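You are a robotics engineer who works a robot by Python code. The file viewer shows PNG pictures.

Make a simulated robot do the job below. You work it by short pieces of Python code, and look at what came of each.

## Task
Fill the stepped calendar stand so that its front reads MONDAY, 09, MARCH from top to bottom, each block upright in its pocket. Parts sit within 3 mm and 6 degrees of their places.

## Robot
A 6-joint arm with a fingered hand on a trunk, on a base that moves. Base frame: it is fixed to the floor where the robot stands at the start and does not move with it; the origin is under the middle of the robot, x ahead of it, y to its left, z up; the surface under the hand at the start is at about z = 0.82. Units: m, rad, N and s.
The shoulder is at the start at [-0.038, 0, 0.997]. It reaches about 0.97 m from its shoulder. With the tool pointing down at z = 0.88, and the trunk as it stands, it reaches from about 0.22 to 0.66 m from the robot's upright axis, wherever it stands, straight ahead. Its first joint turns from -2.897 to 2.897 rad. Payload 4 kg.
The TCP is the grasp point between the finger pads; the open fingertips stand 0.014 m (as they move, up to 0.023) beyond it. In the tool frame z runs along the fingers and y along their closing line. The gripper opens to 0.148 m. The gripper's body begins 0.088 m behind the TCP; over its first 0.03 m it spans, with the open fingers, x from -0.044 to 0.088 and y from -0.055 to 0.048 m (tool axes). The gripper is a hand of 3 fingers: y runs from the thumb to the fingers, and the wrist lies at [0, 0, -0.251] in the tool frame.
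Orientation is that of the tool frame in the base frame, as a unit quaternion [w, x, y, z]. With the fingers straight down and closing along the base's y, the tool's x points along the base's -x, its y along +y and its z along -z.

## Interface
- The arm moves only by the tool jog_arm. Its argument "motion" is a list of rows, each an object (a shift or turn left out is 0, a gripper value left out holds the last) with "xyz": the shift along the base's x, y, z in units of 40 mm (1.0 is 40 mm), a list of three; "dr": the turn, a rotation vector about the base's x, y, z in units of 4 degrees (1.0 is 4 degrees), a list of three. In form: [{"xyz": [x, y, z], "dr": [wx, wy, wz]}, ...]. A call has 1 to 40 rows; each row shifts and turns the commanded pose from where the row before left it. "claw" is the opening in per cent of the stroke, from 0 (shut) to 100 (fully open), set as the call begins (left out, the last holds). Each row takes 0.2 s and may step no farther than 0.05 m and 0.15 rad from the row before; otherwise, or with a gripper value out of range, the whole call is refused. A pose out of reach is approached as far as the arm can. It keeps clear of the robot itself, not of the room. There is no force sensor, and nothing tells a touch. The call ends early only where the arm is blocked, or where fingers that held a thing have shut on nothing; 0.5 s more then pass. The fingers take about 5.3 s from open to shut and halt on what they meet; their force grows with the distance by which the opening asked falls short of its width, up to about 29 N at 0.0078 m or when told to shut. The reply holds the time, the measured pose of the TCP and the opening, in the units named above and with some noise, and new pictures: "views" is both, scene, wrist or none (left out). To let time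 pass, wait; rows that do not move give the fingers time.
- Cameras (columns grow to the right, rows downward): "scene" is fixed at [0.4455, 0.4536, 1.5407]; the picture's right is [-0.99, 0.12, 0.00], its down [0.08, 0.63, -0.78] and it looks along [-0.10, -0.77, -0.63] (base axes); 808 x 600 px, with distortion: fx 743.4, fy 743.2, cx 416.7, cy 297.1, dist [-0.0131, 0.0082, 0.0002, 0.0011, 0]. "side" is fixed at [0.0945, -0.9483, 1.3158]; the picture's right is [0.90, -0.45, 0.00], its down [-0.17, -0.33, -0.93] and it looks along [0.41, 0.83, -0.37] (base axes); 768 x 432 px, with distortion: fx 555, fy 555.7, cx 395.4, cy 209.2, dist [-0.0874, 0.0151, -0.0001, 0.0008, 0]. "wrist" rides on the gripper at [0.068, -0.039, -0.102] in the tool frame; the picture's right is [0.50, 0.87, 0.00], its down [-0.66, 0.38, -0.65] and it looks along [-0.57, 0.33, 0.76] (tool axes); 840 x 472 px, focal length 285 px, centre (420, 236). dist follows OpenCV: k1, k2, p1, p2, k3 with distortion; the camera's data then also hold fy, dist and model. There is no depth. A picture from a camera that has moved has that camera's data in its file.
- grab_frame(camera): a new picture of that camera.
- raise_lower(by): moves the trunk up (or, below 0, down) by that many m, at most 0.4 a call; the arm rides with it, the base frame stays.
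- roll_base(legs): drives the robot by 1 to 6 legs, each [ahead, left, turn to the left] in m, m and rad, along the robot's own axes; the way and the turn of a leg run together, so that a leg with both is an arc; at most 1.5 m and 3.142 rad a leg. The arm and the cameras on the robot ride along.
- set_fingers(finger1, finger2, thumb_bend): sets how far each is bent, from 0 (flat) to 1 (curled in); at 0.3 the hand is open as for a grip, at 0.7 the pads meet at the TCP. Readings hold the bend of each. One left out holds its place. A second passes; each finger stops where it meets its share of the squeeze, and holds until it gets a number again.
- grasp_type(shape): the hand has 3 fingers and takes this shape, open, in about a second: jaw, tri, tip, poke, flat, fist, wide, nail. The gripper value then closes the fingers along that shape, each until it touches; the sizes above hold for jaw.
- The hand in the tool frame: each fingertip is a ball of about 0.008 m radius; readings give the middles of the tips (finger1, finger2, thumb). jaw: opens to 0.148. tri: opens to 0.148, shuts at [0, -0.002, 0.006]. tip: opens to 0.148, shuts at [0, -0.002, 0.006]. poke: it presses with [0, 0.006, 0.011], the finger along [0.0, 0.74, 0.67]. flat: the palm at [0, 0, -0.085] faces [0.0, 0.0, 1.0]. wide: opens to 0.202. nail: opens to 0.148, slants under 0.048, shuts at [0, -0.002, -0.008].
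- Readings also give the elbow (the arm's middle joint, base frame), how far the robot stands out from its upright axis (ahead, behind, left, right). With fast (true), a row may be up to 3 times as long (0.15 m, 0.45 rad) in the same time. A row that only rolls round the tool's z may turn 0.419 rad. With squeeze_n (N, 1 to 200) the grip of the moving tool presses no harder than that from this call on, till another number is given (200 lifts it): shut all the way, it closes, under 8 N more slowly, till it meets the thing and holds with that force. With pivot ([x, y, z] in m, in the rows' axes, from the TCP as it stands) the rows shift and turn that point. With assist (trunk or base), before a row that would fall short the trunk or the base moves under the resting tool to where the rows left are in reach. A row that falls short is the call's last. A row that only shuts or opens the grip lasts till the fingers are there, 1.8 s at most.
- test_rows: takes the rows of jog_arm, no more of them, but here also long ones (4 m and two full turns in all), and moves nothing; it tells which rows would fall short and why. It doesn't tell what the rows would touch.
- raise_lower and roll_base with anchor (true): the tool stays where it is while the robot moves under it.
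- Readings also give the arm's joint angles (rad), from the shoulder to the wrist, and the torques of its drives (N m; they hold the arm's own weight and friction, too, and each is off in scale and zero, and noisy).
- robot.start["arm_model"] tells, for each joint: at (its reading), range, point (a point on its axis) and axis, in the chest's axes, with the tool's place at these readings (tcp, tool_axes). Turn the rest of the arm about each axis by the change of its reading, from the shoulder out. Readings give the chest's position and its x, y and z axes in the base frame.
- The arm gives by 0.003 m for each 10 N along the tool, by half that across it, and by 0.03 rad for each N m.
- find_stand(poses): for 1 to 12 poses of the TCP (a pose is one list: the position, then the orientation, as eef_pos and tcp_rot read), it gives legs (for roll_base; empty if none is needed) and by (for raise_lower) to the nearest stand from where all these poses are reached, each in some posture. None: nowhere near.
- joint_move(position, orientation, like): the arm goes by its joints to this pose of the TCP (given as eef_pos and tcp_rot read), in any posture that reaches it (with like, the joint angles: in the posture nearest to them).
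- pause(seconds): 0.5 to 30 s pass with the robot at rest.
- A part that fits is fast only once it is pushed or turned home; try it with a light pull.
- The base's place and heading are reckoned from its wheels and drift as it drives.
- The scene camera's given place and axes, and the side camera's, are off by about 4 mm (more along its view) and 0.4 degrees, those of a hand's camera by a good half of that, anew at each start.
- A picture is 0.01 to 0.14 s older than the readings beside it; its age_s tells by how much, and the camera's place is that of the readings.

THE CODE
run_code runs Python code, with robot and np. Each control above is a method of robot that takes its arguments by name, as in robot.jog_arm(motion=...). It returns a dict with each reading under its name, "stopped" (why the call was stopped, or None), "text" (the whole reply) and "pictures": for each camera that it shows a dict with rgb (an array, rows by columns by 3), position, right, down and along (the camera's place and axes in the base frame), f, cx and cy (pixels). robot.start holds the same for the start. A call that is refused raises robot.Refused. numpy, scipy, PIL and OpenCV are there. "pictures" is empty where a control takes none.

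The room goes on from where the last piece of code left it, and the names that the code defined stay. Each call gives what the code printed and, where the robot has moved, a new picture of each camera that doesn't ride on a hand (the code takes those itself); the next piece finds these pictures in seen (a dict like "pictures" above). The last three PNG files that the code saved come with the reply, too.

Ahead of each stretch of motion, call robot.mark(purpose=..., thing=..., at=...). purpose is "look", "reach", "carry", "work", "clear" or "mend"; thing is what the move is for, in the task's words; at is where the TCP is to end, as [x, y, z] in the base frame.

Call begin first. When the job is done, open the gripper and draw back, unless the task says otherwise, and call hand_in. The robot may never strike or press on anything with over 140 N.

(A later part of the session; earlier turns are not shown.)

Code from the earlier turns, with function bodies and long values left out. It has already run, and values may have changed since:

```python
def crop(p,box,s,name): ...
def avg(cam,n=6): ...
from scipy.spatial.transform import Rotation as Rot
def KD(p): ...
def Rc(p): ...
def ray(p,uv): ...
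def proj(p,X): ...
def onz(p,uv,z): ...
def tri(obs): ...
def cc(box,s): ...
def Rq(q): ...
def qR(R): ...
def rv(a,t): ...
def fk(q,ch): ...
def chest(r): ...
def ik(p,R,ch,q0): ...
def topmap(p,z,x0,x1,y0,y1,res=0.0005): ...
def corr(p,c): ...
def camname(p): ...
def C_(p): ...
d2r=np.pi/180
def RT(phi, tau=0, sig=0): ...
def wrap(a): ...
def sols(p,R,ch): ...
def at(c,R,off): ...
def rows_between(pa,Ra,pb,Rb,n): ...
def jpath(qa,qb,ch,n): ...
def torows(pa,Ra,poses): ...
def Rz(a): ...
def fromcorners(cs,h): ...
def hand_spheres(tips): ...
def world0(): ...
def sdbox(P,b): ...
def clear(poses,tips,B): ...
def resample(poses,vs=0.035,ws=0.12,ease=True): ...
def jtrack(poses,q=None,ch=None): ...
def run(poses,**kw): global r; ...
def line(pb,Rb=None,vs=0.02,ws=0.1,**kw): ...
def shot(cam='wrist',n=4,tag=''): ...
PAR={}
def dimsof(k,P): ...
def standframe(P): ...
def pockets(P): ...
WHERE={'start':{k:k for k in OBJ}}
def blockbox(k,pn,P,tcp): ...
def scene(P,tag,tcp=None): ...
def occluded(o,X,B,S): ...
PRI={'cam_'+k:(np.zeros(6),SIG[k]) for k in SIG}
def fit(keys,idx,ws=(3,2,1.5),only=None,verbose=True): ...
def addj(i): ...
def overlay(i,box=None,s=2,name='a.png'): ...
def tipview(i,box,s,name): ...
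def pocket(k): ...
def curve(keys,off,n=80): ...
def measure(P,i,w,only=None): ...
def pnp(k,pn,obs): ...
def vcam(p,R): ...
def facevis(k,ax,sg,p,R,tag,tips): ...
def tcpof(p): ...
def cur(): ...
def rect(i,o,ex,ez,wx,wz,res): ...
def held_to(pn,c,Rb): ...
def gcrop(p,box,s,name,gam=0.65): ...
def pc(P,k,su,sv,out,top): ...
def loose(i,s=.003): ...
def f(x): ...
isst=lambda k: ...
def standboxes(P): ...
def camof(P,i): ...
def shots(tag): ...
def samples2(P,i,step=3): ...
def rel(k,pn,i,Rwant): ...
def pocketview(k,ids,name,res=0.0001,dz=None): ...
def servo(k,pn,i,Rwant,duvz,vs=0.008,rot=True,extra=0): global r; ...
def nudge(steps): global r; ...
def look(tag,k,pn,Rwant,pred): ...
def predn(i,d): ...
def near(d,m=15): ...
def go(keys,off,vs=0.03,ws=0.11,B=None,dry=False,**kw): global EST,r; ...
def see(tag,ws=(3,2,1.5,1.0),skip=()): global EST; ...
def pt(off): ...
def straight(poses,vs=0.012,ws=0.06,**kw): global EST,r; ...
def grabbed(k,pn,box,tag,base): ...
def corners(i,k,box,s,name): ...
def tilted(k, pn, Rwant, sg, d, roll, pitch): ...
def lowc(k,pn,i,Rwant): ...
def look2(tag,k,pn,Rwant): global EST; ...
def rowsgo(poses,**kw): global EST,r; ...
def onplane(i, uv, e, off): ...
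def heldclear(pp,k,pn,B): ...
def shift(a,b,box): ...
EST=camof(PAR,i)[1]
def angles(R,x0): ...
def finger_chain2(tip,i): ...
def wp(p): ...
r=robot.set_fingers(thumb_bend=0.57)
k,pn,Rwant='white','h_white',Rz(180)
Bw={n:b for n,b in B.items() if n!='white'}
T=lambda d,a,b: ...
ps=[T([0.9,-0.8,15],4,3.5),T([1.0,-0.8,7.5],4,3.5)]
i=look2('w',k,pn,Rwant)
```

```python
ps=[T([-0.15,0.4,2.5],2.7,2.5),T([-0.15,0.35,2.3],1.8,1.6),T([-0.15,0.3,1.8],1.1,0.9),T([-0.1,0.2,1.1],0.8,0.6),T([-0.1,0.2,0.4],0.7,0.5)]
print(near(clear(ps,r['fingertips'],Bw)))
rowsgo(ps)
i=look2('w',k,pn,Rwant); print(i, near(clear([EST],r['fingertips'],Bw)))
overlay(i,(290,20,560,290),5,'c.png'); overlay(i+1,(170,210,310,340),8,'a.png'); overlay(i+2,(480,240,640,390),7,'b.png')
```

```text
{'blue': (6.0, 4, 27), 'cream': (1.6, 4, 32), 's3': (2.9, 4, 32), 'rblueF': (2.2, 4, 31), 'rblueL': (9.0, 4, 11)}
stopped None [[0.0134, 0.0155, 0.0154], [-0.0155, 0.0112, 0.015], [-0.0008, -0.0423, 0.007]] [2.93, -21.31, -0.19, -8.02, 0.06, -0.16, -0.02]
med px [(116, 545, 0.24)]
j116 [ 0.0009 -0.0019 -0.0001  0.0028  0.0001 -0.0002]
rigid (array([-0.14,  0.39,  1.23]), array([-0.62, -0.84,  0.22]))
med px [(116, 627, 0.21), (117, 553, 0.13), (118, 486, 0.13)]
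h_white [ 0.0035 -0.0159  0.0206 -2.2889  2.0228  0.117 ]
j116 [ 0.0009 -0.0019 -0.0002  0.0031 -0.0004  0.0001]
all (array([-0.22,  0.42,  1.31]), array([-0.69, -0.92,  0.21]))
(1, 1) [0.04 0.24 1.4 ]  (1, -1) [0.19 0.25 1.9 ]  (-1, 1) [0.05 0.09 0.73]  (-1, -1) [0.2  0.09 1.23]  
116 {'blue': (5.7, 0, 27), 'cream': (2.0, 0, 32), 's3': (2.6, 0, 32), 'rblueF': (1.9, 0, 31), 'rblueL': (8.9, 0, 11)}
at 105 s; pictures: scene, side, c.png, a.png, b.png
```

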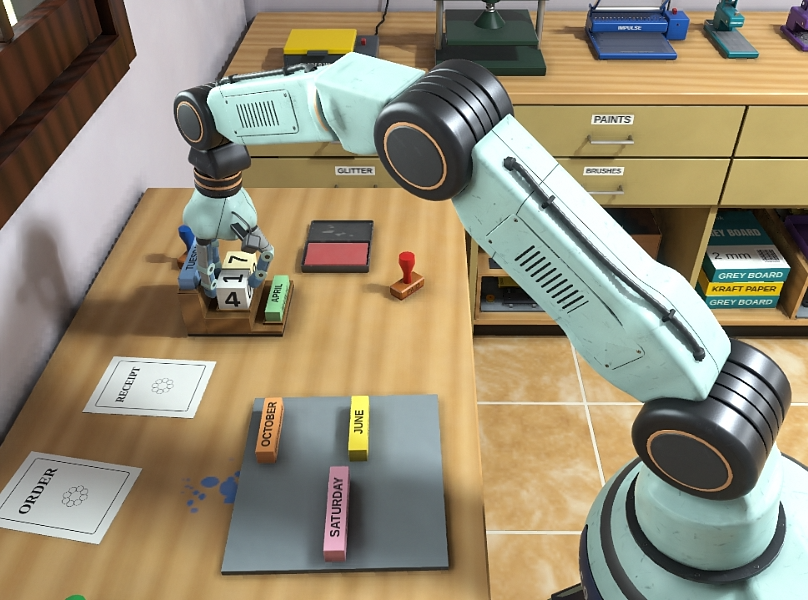

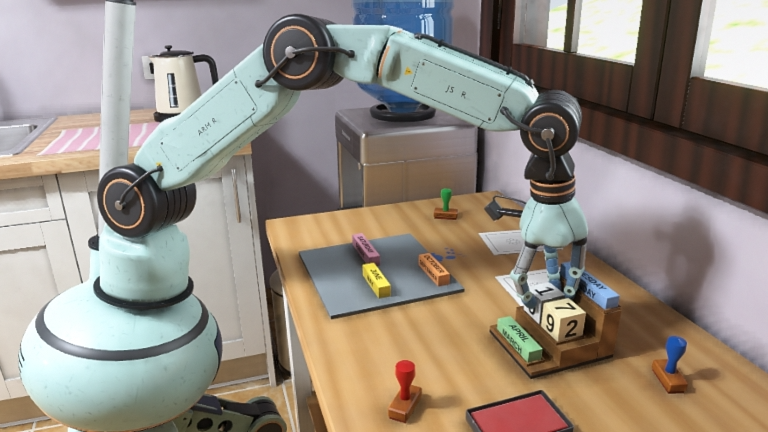

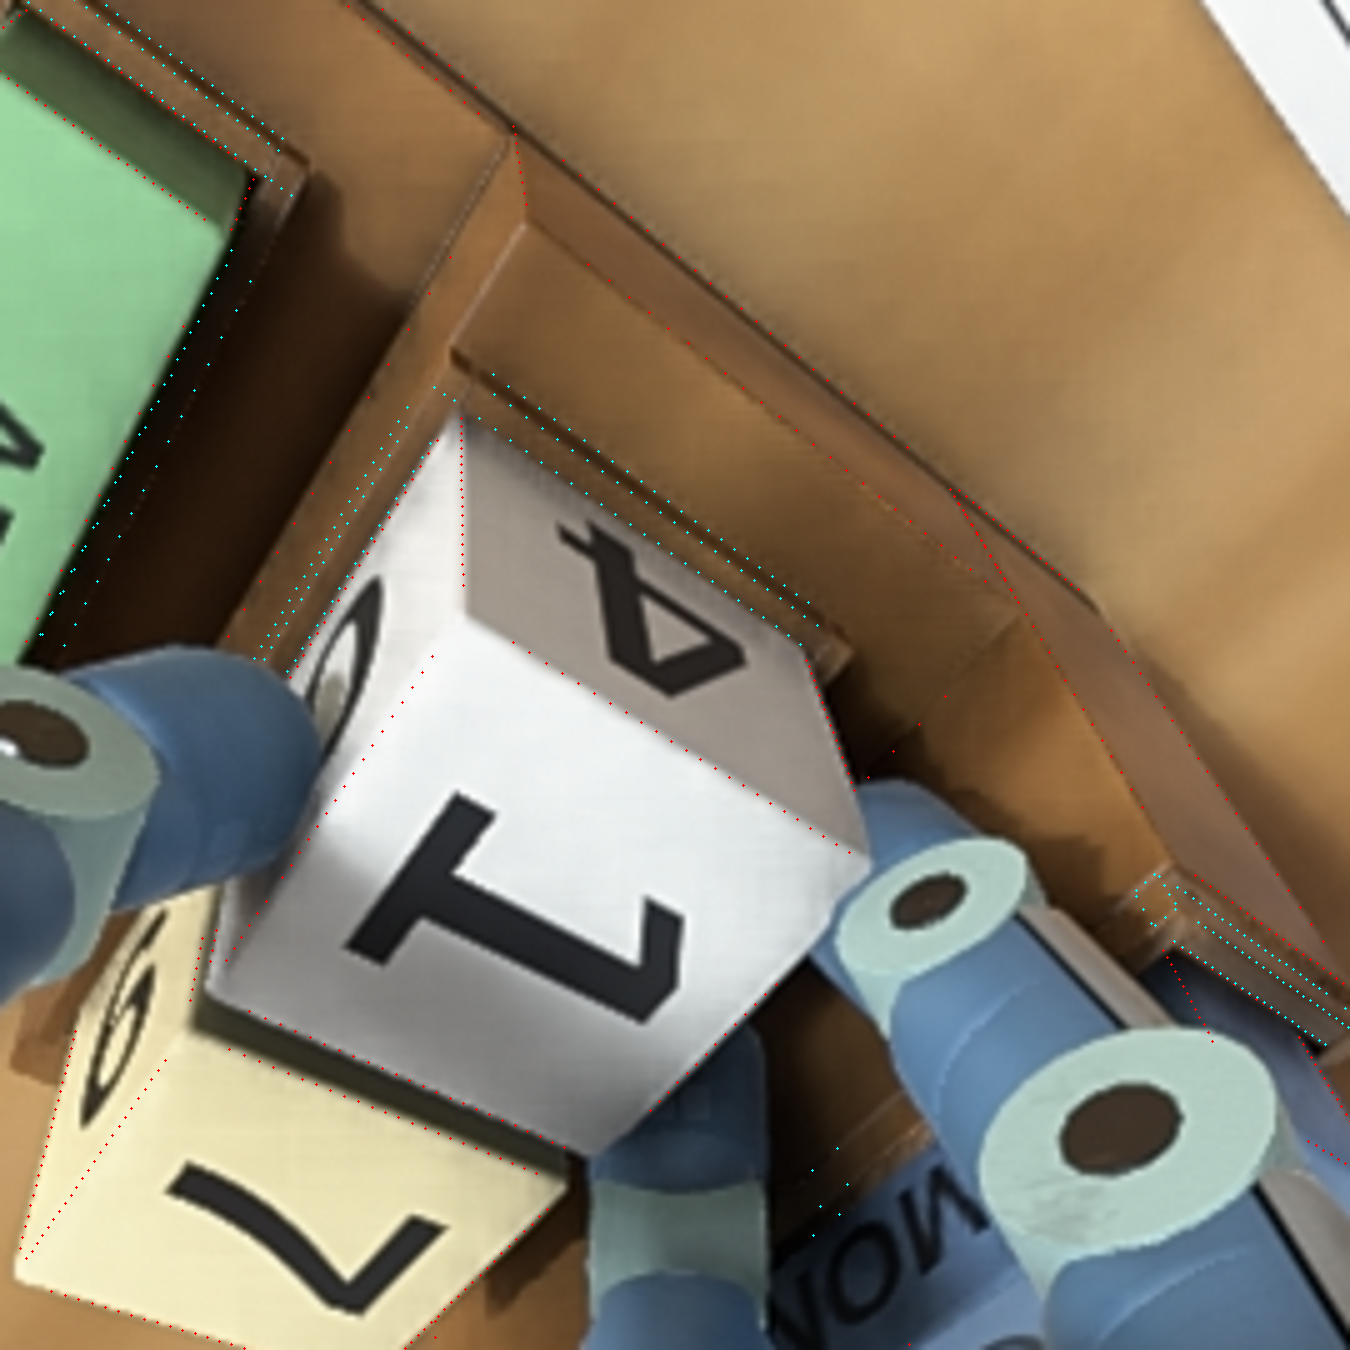

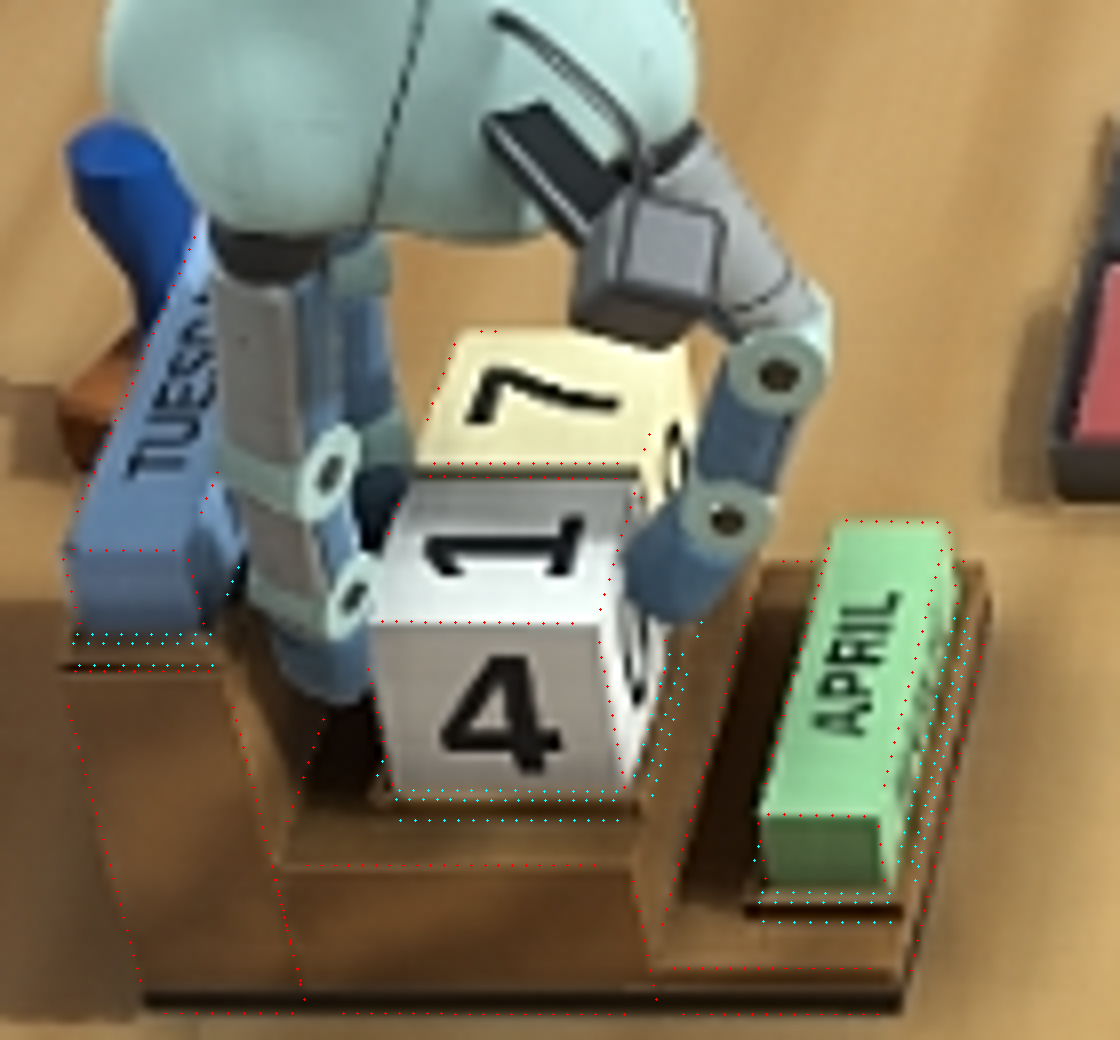

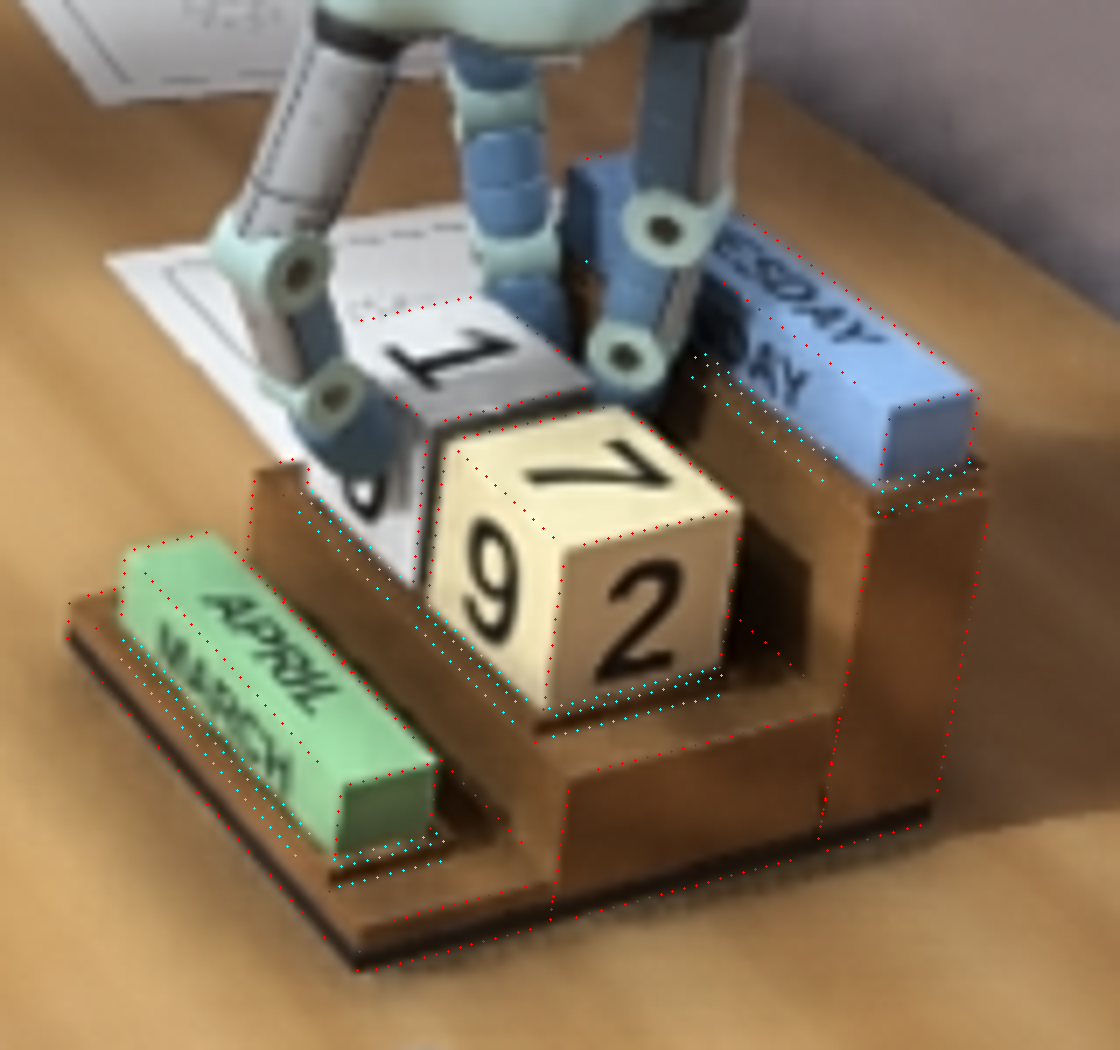

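```python
rowsgo([T([0.6,0.0,0.05],0.5,0.3)])
robot.mark(purpose='clear',thing='day block (0)',at=[0.53,-0.39,1.03])
r=robot.set_fingers(thumb_bend=0.43); print(r['fingertips'],r['bend'],r['stopped'])
print(PAR['p_cream'],WHERE['GBC'])
o,Rs=standframe(PAR); PAR['p_white']=np.r_[pocket('white')+[0,0,.021],Rot.from_matrix(Rs@Rwant).as_rotvec()]; PRI['p_white']=(PAR['p_white'].copy(),np.array([.003]*3+[.08]*3))
WHERE['ALL']={**WHERE['GBC'],'white':'p_white'}
i=see('ALL',ws=(2,1.5,1.0),skip=('white',)); fit(['p_white'],[i,i+1,i+2],ws=(5,3,2,1.5,1.0),only=lambda n:n=='white')
print(i,rel('white','p_white',i,Rwant)); lowc('white','p_white',i,Rwant)
B=scene(PAR,'ALL'); print(near(clear([EST],r['fingertips'],B))); bw=B['white']; print([np.round(bw[1].T@(pt(t)-bw[0])*1000,1) for t in r['fingertips']])
overlay(i,(290,20,560,290),5,'c.png'); overlay(i+1,(170,210,310,340),8,'a.png'); overlay(i+2,(480,240,640,390),7,'b.png')
```

```text
stopped None [[0.0134, 0.0155, 0.0154], [-0.0155, 0.0112, 0.015], [-0.0008, -0.0423, 0.007]] [2.49, -21.64, -0.08, -8.06, 0.12, 0.03, 0.03]
[[0.0131, 0.0117, 0.0147], [-0.0149, 0.008, 0.0151], [0.0004, -0.056, 0.005]] [0.61, 0.61, 0.43] None
[ 0.6005 -0.4647  0.8781  0.0057  0.0013 -0.1321] {'green': 'p_green', 'pink': 'pink', 'blue': 'p_blue', 'yellow': 'yellow', 'cream': 'p_cream', 'white': 'white', 'orange': 'orange'}
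med px [(119, 477, 0.16)]
j119 [ 0.     -0.0008 -0.0009  0.0029  0.0029 -0.0001]
med px [(119, 129, 0.15), (120, 31, 0.22), (121, 32, 0.15)]
p_white [ 0.6047 -0.418   0.8796 -0.1257  0.0133  2.9943]
119 (array([-1.65, -0.13,  1.79]), array([-0.18, -4.82, -0.64]))
(1, 1) [ 0.27 -0.44  3.57]  (1, -1) [-0.2  -0.43  3.68]  (-1, 1) [0.43 0.03 0.04]  (-1, -1) [-0.05  0.03  0.15]  
{'blue': (6.3, 0, 27), 'cream': (1.0, 0, 32), 'white': (-1.4, 0, 13), 's3': (3.7, 0, 31), 'rblueF': (2.8, 0, 29), 'rblueL': (10.3, 0, 11)}
[array([-28.3, -14. ,   5.4]), array([-28.5,  14.3,   4.7]), array([37.3,  8. , 12.4])]
at 107 s; pictures: scene, side, c.png, a.png, b.png
```

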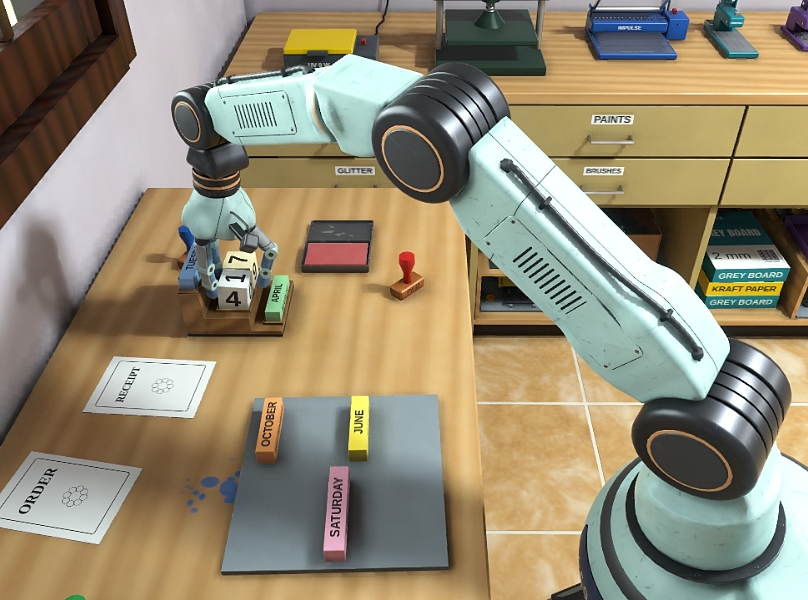

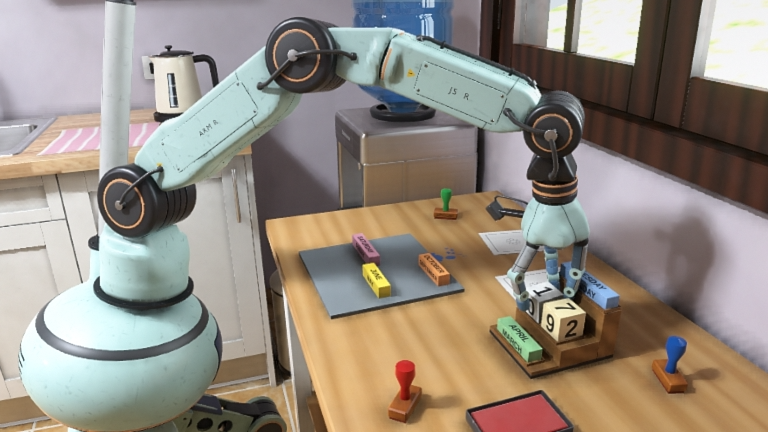

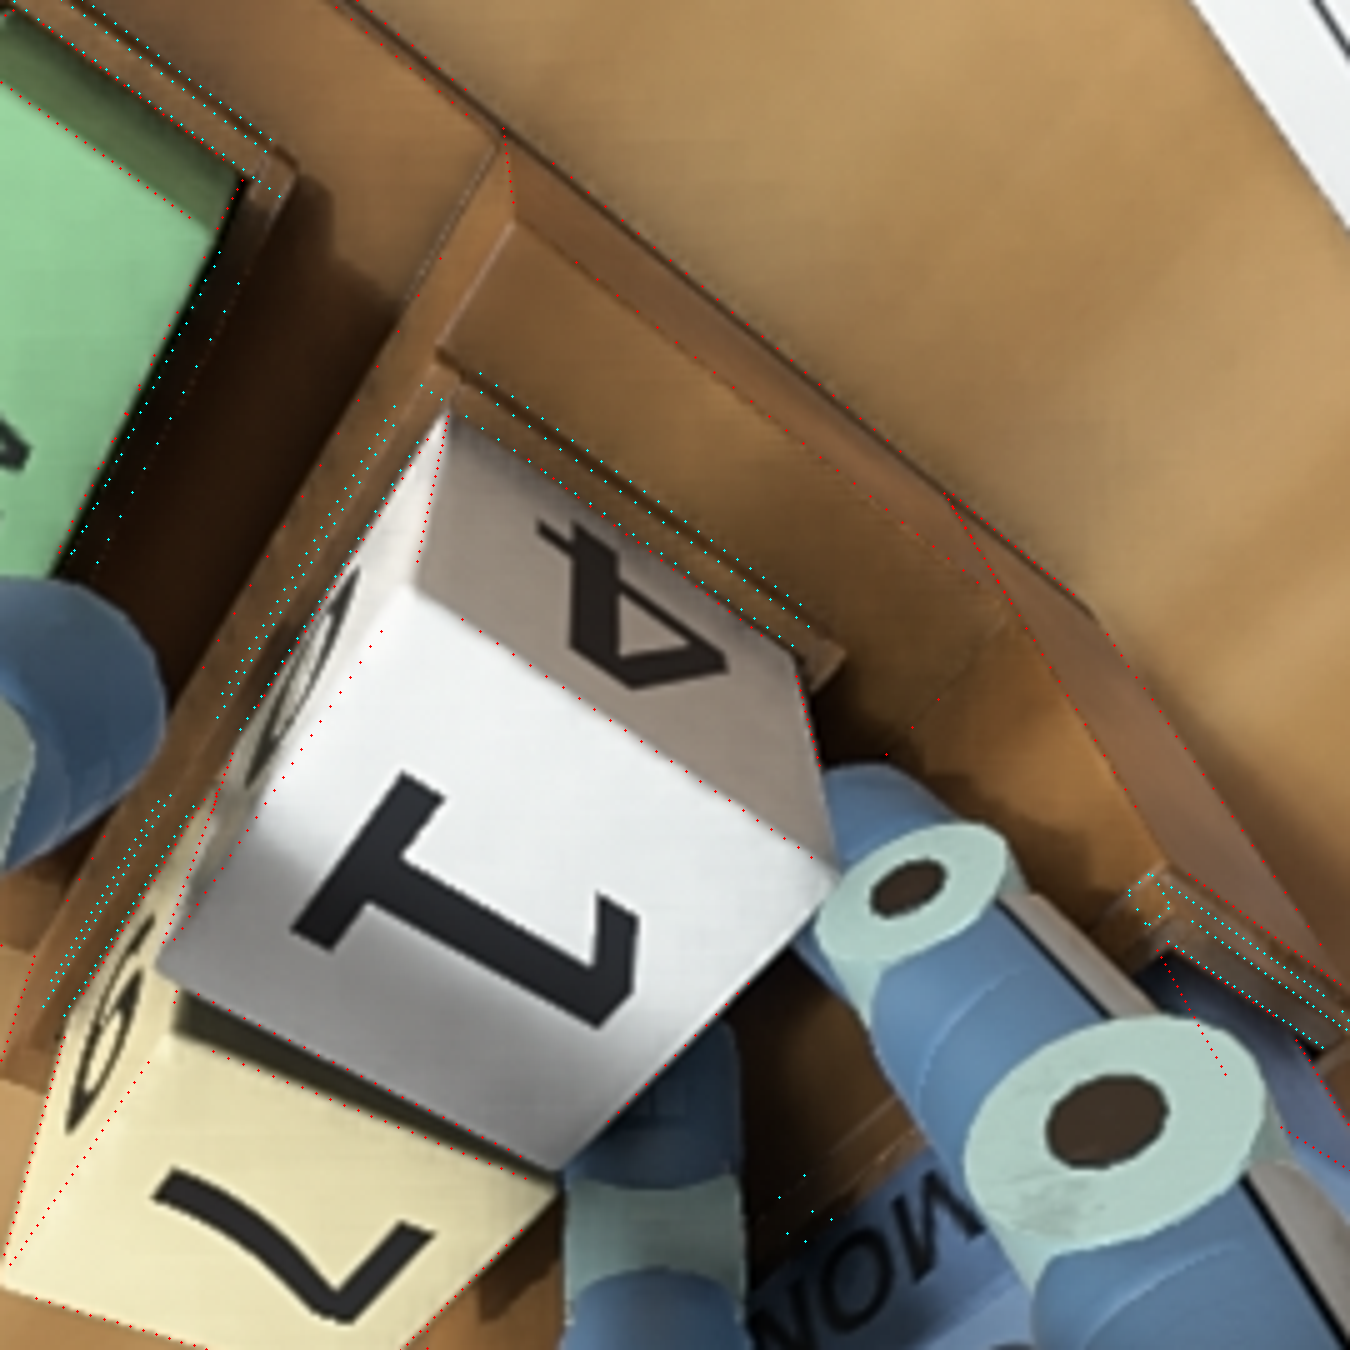

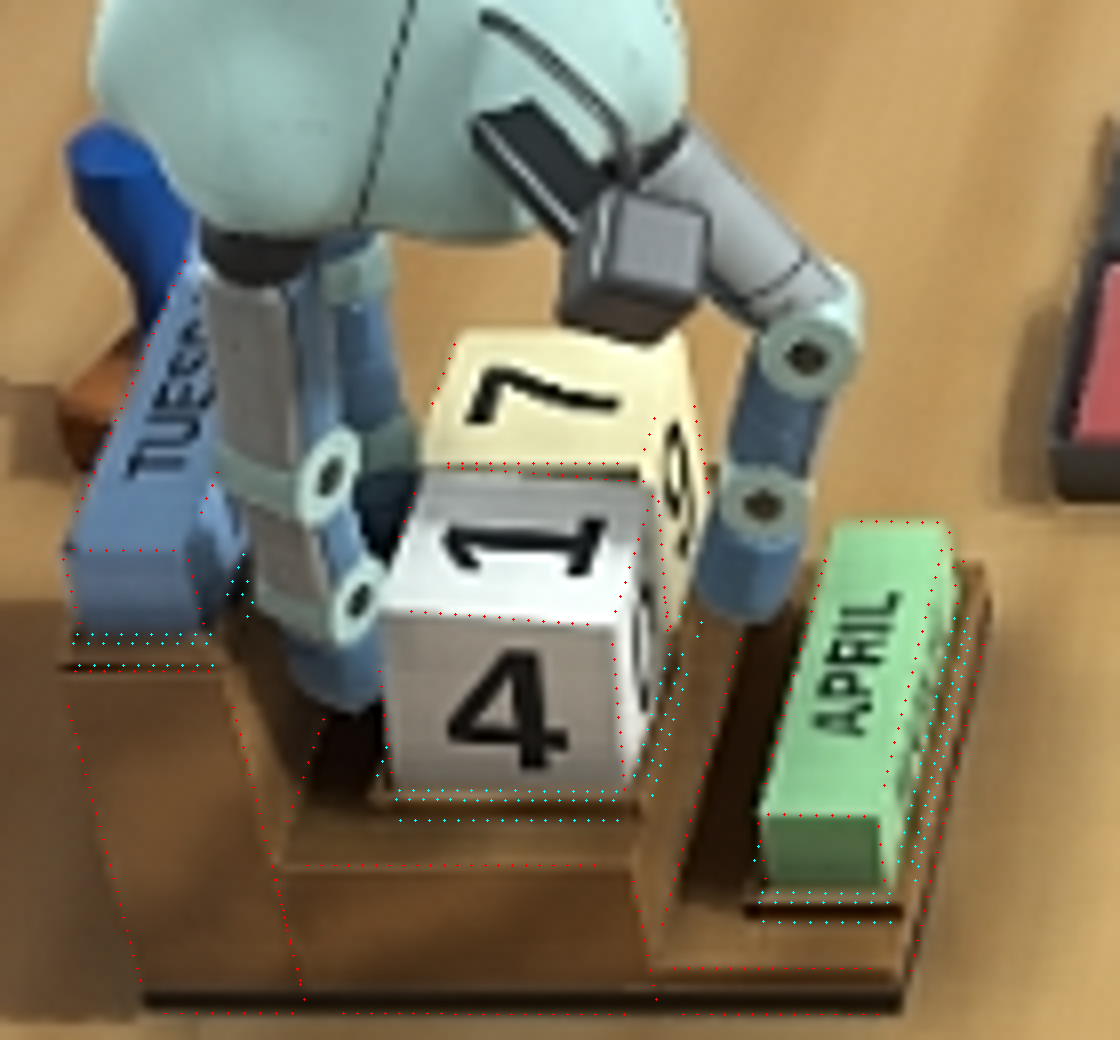

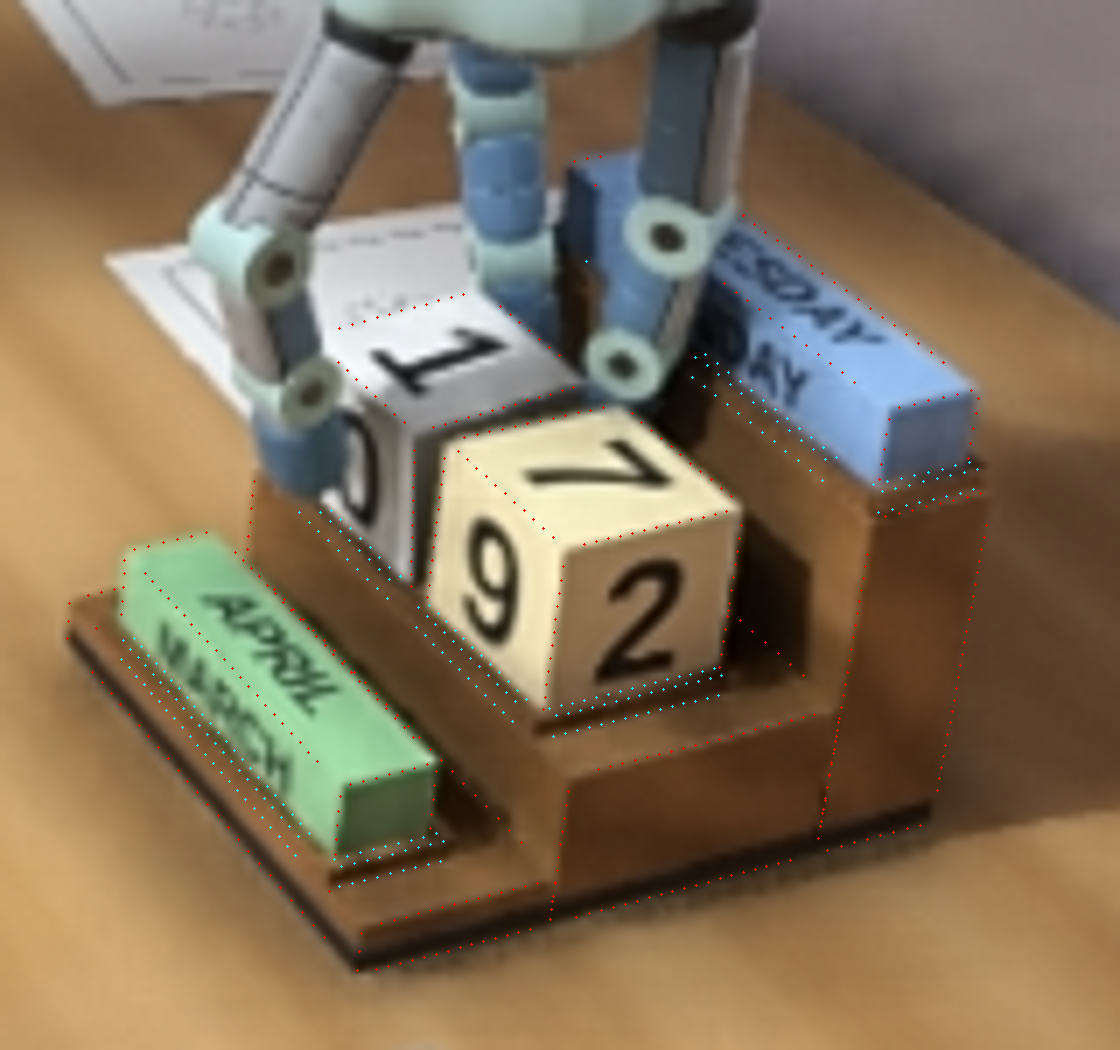

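```python
tp=np.array(r['fingertips']); OF=(tp[0]+tp[1])/2; f0=pt(OF); U,V=Rs[:,0],Rs[:,1]
def FP(du,dv,dz,lean):
    R=rv(V,-lean*d2r)@EST[1]; return at(f0+(U*du+V*dv+np.array([0,0,dz]))/1000,R,OF),R
Bs={**B,'white':(pocket('white')+[0,0,.021]+U*0.0002,Rs@Rwant,B['white'][2])}
ps=[FP(1.4,0.3,-0.4,0.6),FP(2.9,0.6,-0.6,1.2)]
print(near(clear(ps[-1:],r['fingertips'],Bs)))
rowsgo(ps)
PAR['p_white']=np.r_[pocket('white')+[0,0,.021],Rot.from_matrix(Rs@Rwant).as_rotvec()]
i=see('ALL',ws=(2,1.5,1.0),skip=('white',)); fit(['p_white'],[i,i+1,i+2],ws=(5,3,2,1.5,1.0),only=lambda n:n=='white')
print(i,rel('white','p_white',i,Rwant)); lowc('white','p_white',i,Rwant)
B=scene(PAR,'ALL'); print(near(clear([EST],r['fingertips'],B))); bw=B['white']; print([np.round(bw[1].T@(pt(t)-bw[0])*1000,1) for t in r['fingertips']])
overlay(i,(290,20,560,290),5,'c.png'); overlay(i+1,(170,210,310,340),8,'a.png'); overlay(i+2,(480,240,640,390),7,'b.png')
```

```text
{'blue': (4.1, 0, 27), 'cream': (2.9, 0, 31), 'white': (-2.0, 0, 14), 's3': (1.1, 0, 31), 'rblueF': (0.3, 0, 29), 'rblueL': (8.1, 0, 11)}
stopped None [[0.0143, 0.0112, 0.0153], [-0.0147, 0.0062, 0.0141], [-0.0003, -0.0582, 0.0064]] [3.21, -21.57, 0.0, -7.63, 0.04, -0.03, 0.02]
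med px [(122, 532, 0.18)]
j122 [ 0.0008 -0.0015 -0.0003  0.003   0.0017 -0.001 ]
med px [(122, 131, 0.14), (123, 29, 0.14), (124, 30, 0.19)]
p_white [ 0.6053 -0.4181  0.8789 -0.0834  0.0127  2.9943]
122 (array([-1.04, -0.18,  1.11]), array([-0.27, -3.21, -0.73]))
(1, 1) [ 0.37 -0.55  2.23]  (1, -1) [-0.17 -0.55  2.41]  (-1, 1) [ 0.44 -0.03 -0.12]  (-1, -1) [-0.1  -0.02  0.06]  
{'blue': (5.9, 0, 27), 'cream': (1.1, 0, 31), 'white': (-0.9, 0, 13), 's3': (3.1, 0, 31), 'rblueF': (2.2, 0, 29), 'rblueL': (8.4, 0, 11)}
[array([-29.6, -14.9,   5.2]), array([-28.5,  14.5,   5.9]), array([37.7,  8.9,  7.9])]
at 108 s; pictures: scene, side, c.png, a.png, b.png
```

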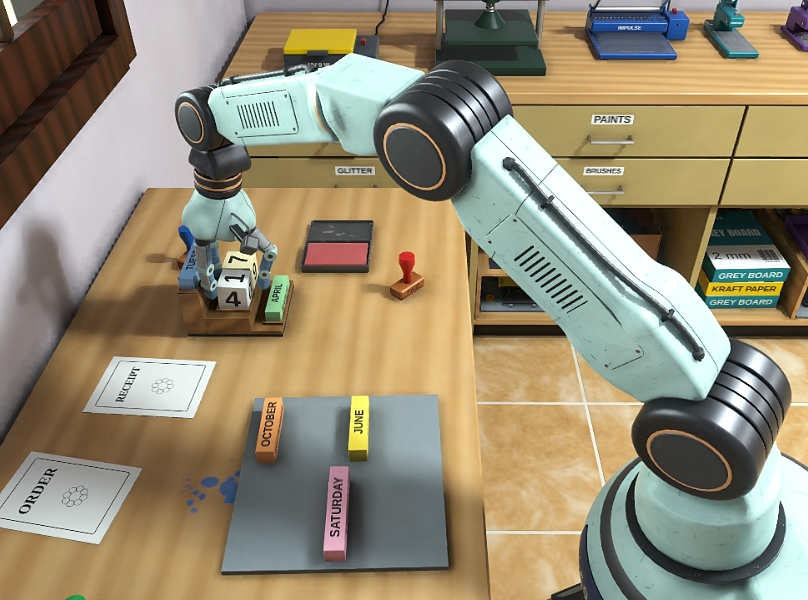

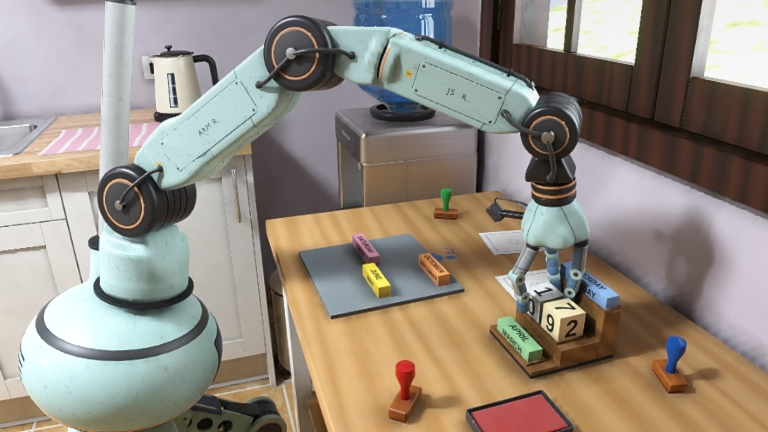

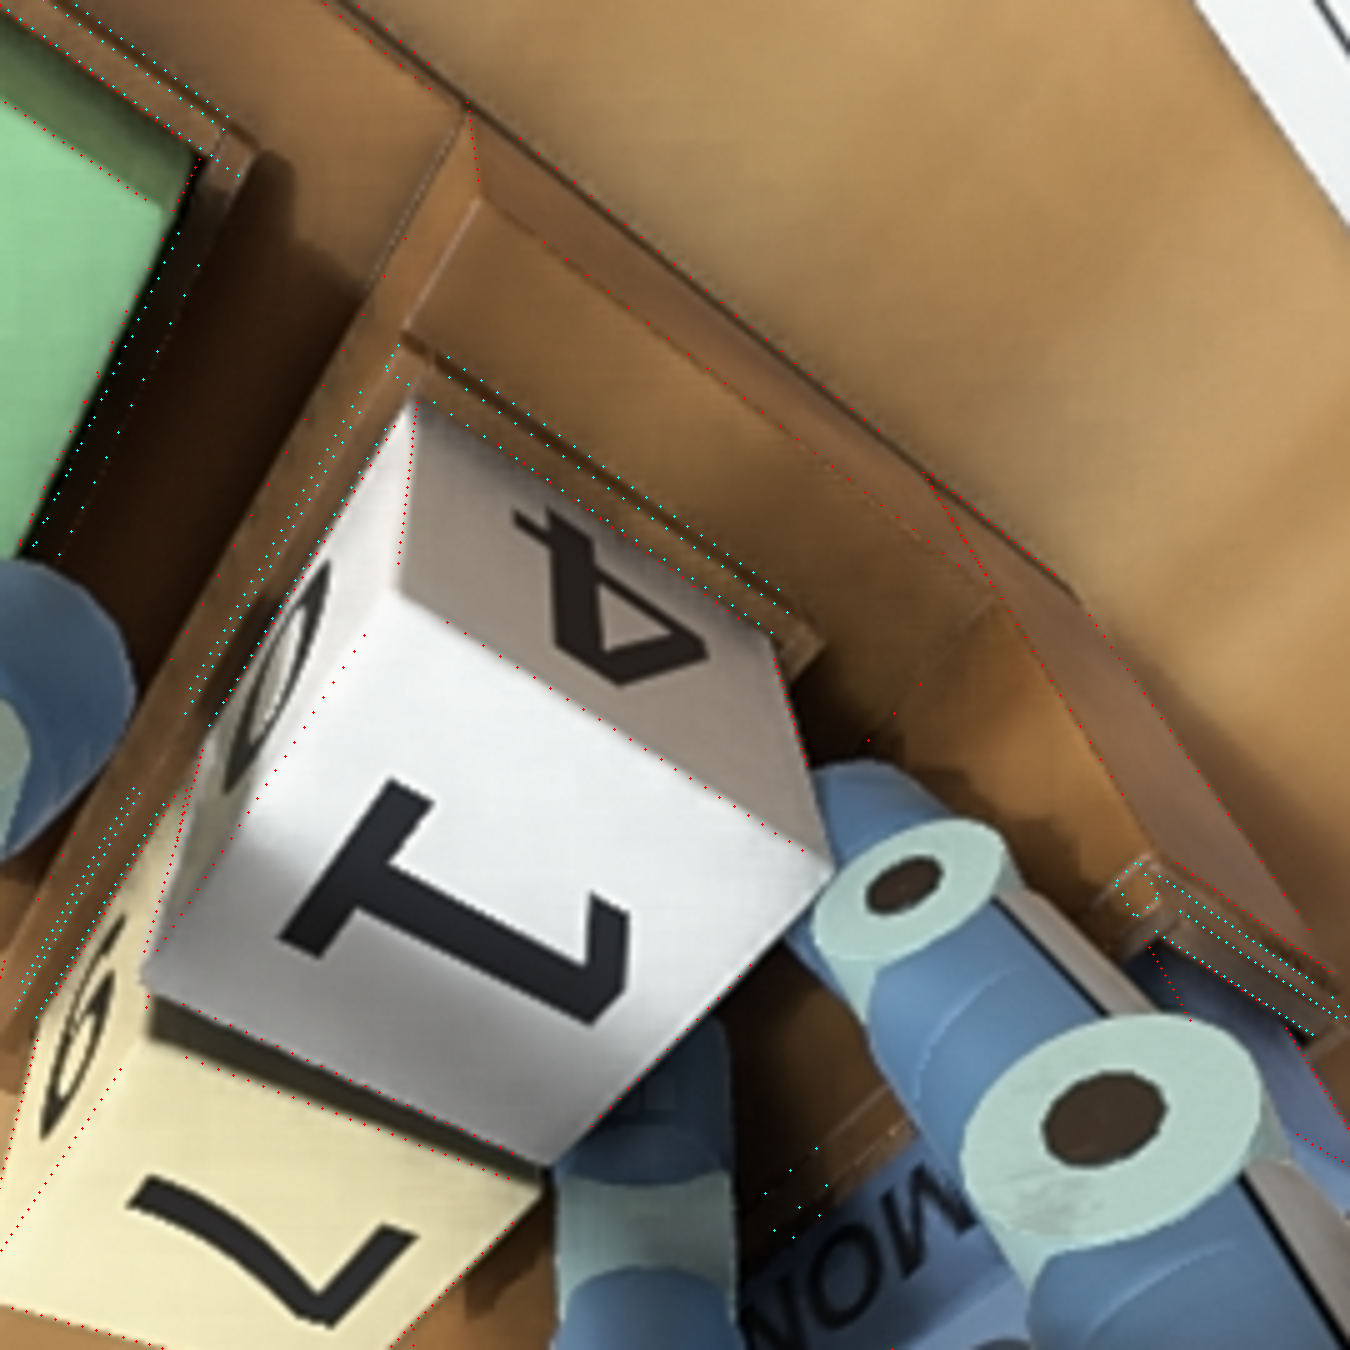

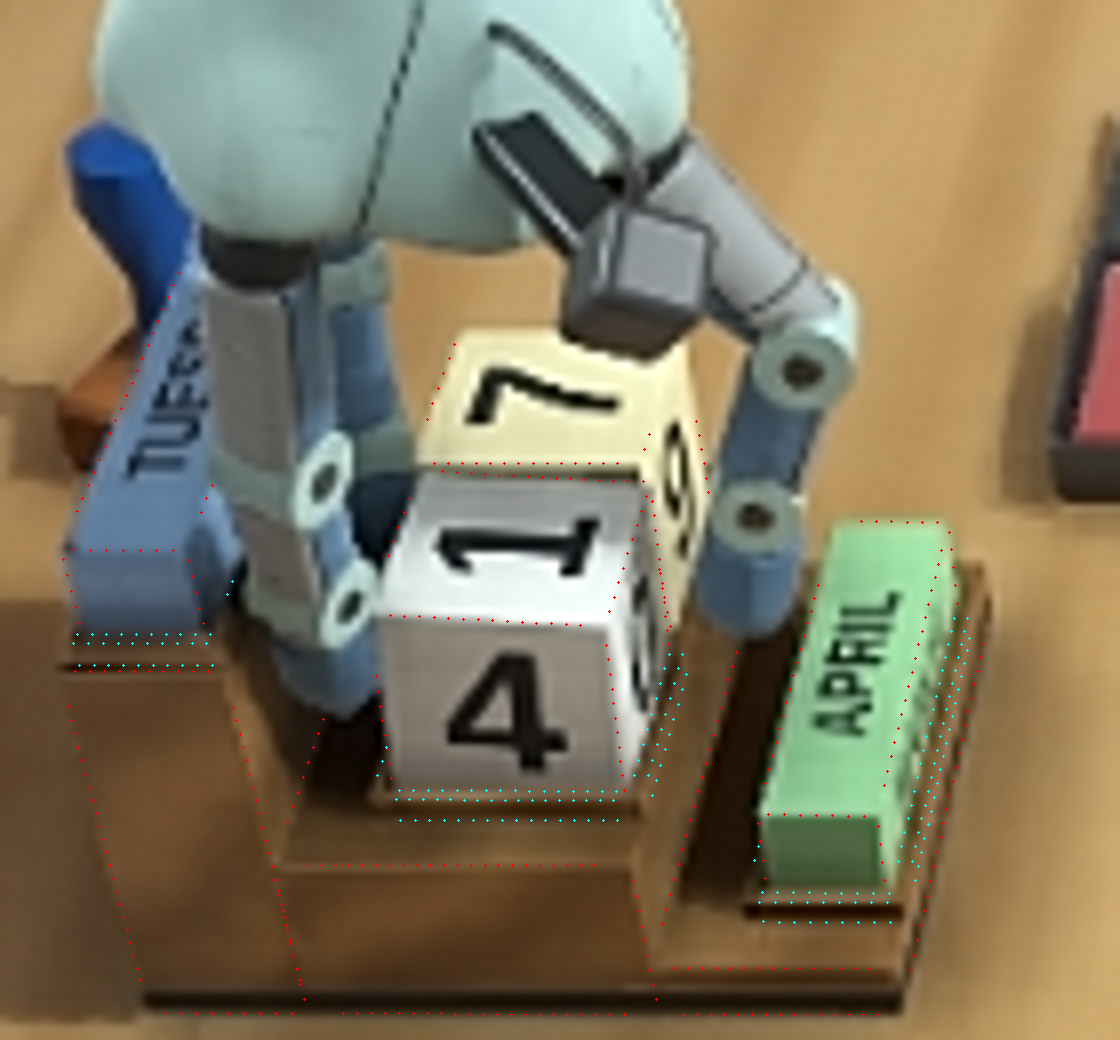

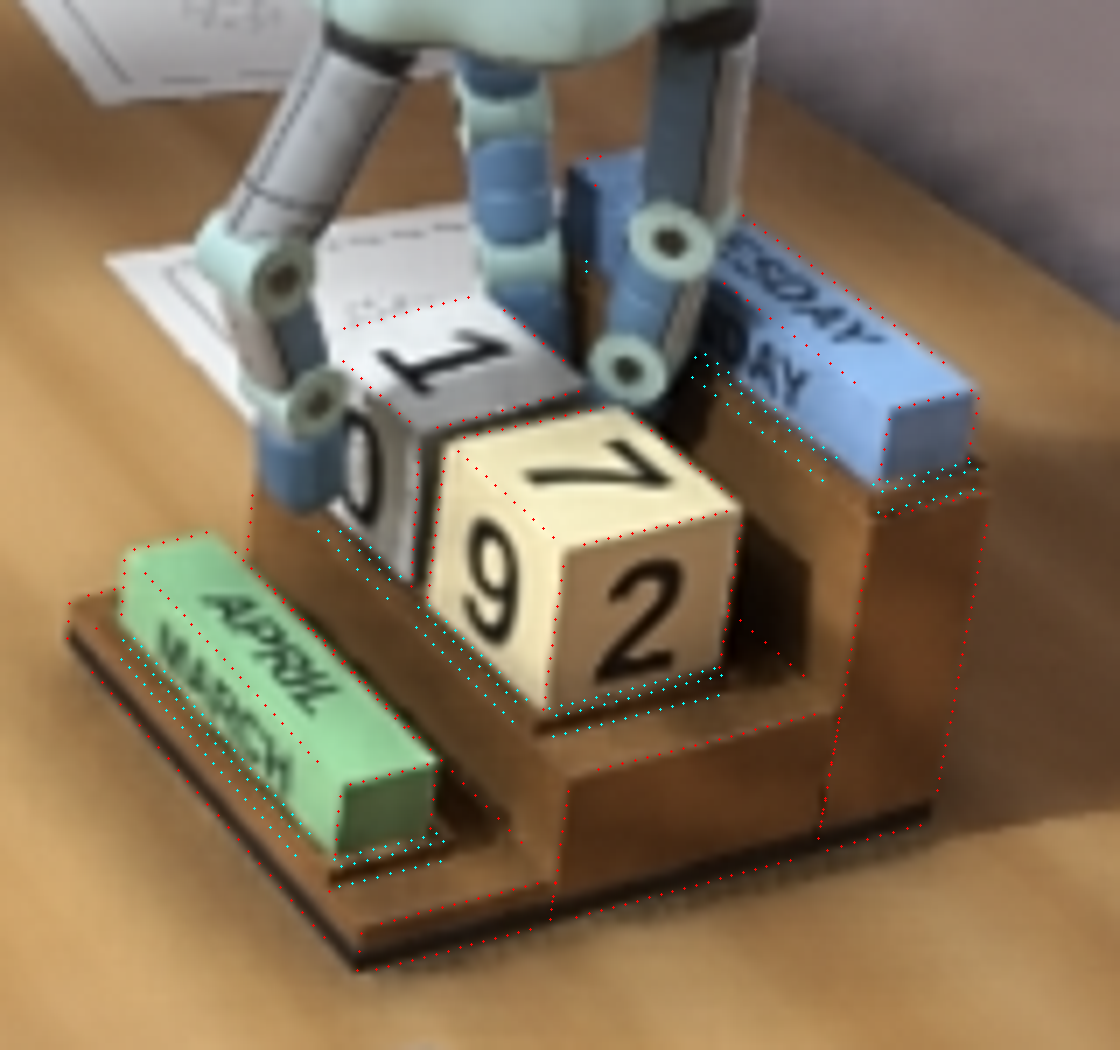

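```python
tp=np.array(r['fingertips']); OF=(tp[0]+tp[1])/2; f0=pt(OF)
ps=[FP(-0.7,0.1,1.5,0),FP(-1.0,0.2,4.5,0),FP(-0.9,0.3,9,0),FP(-0.7,0.3,15,0),FP(-0.7,0.3,22,0),FP(-1.2,0.4,31,0),FP(-4,1,44,0),FP(-10,2,59,0),FP(-18,3,72,0)]
print(near(clear(ps[3:],r['fingertips'],B)))
rowsgo(ps)
PAR['p_white']=np.r_[pocket('white')+[0,0,.021],Rot.from_matrix(Rs@Rwant).as_rotvec()]
i=see('ALL',ws=(3,2,1.5,1.0),skip=('white',)); fit(['p_white'],[i,i+1,i+2],ws=(3,2,1.5,1.0),only=lambda n:n=='white')
print(i,rel('white','p_white',i,Rwant)); lowc('white','p_white',i,Rwant)
overlay(i,(270,60,560,350),5,'c.png'); overlay(i+1,(170,210,310,340),8,'a.png'); overlay(i+2,(480,240,640,390),7,'b.png')
```

```text
{'blue': (7.0, 0, 29), 'cream': (4.7, 0, 35), 'white': (-0.3, 0, 35), 's3': (4.3, 0, 17), 'rblueF': (3.9, 0, 16), 'rblueL': (11.8, 0, 15)}
stopped None [[0.0143, 0.0112, 0.0153], [-0.0147, 0.0062, 0.0141], [-0.0003, -0.0582, 0.0064]] [2.78, -20.33, -0.1, -7.81, 0.01, 0.03, 0.01]
med px [(125, 435, 0.23)]
j125 [ 0.0009 -0.0021 -0.0009  0.003   0.0001 -0.0007]
med px [(125, 90, 0.12), (126, 44, 0.11), (127, 35, 0.11)]
p_white [ 0.6064 -0.4183  0.8777 -0.0083  0.0034  2.9994]
125 (array([ 0.03, -0.2 , -0.15]), array([-0.11, -0.32, -0.49]))
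(1, 1) [ 0.33 -0.42 -0.07]  (1, -1) [-0.03 -0.42  0.01]  (-1, 1) [ 0.34 -0.06 -0.31]  (-1, -1) [-0.03 -0.06 -0.23]
at 110 s; pictures: scene, side, c.png, a.png, b.png
```

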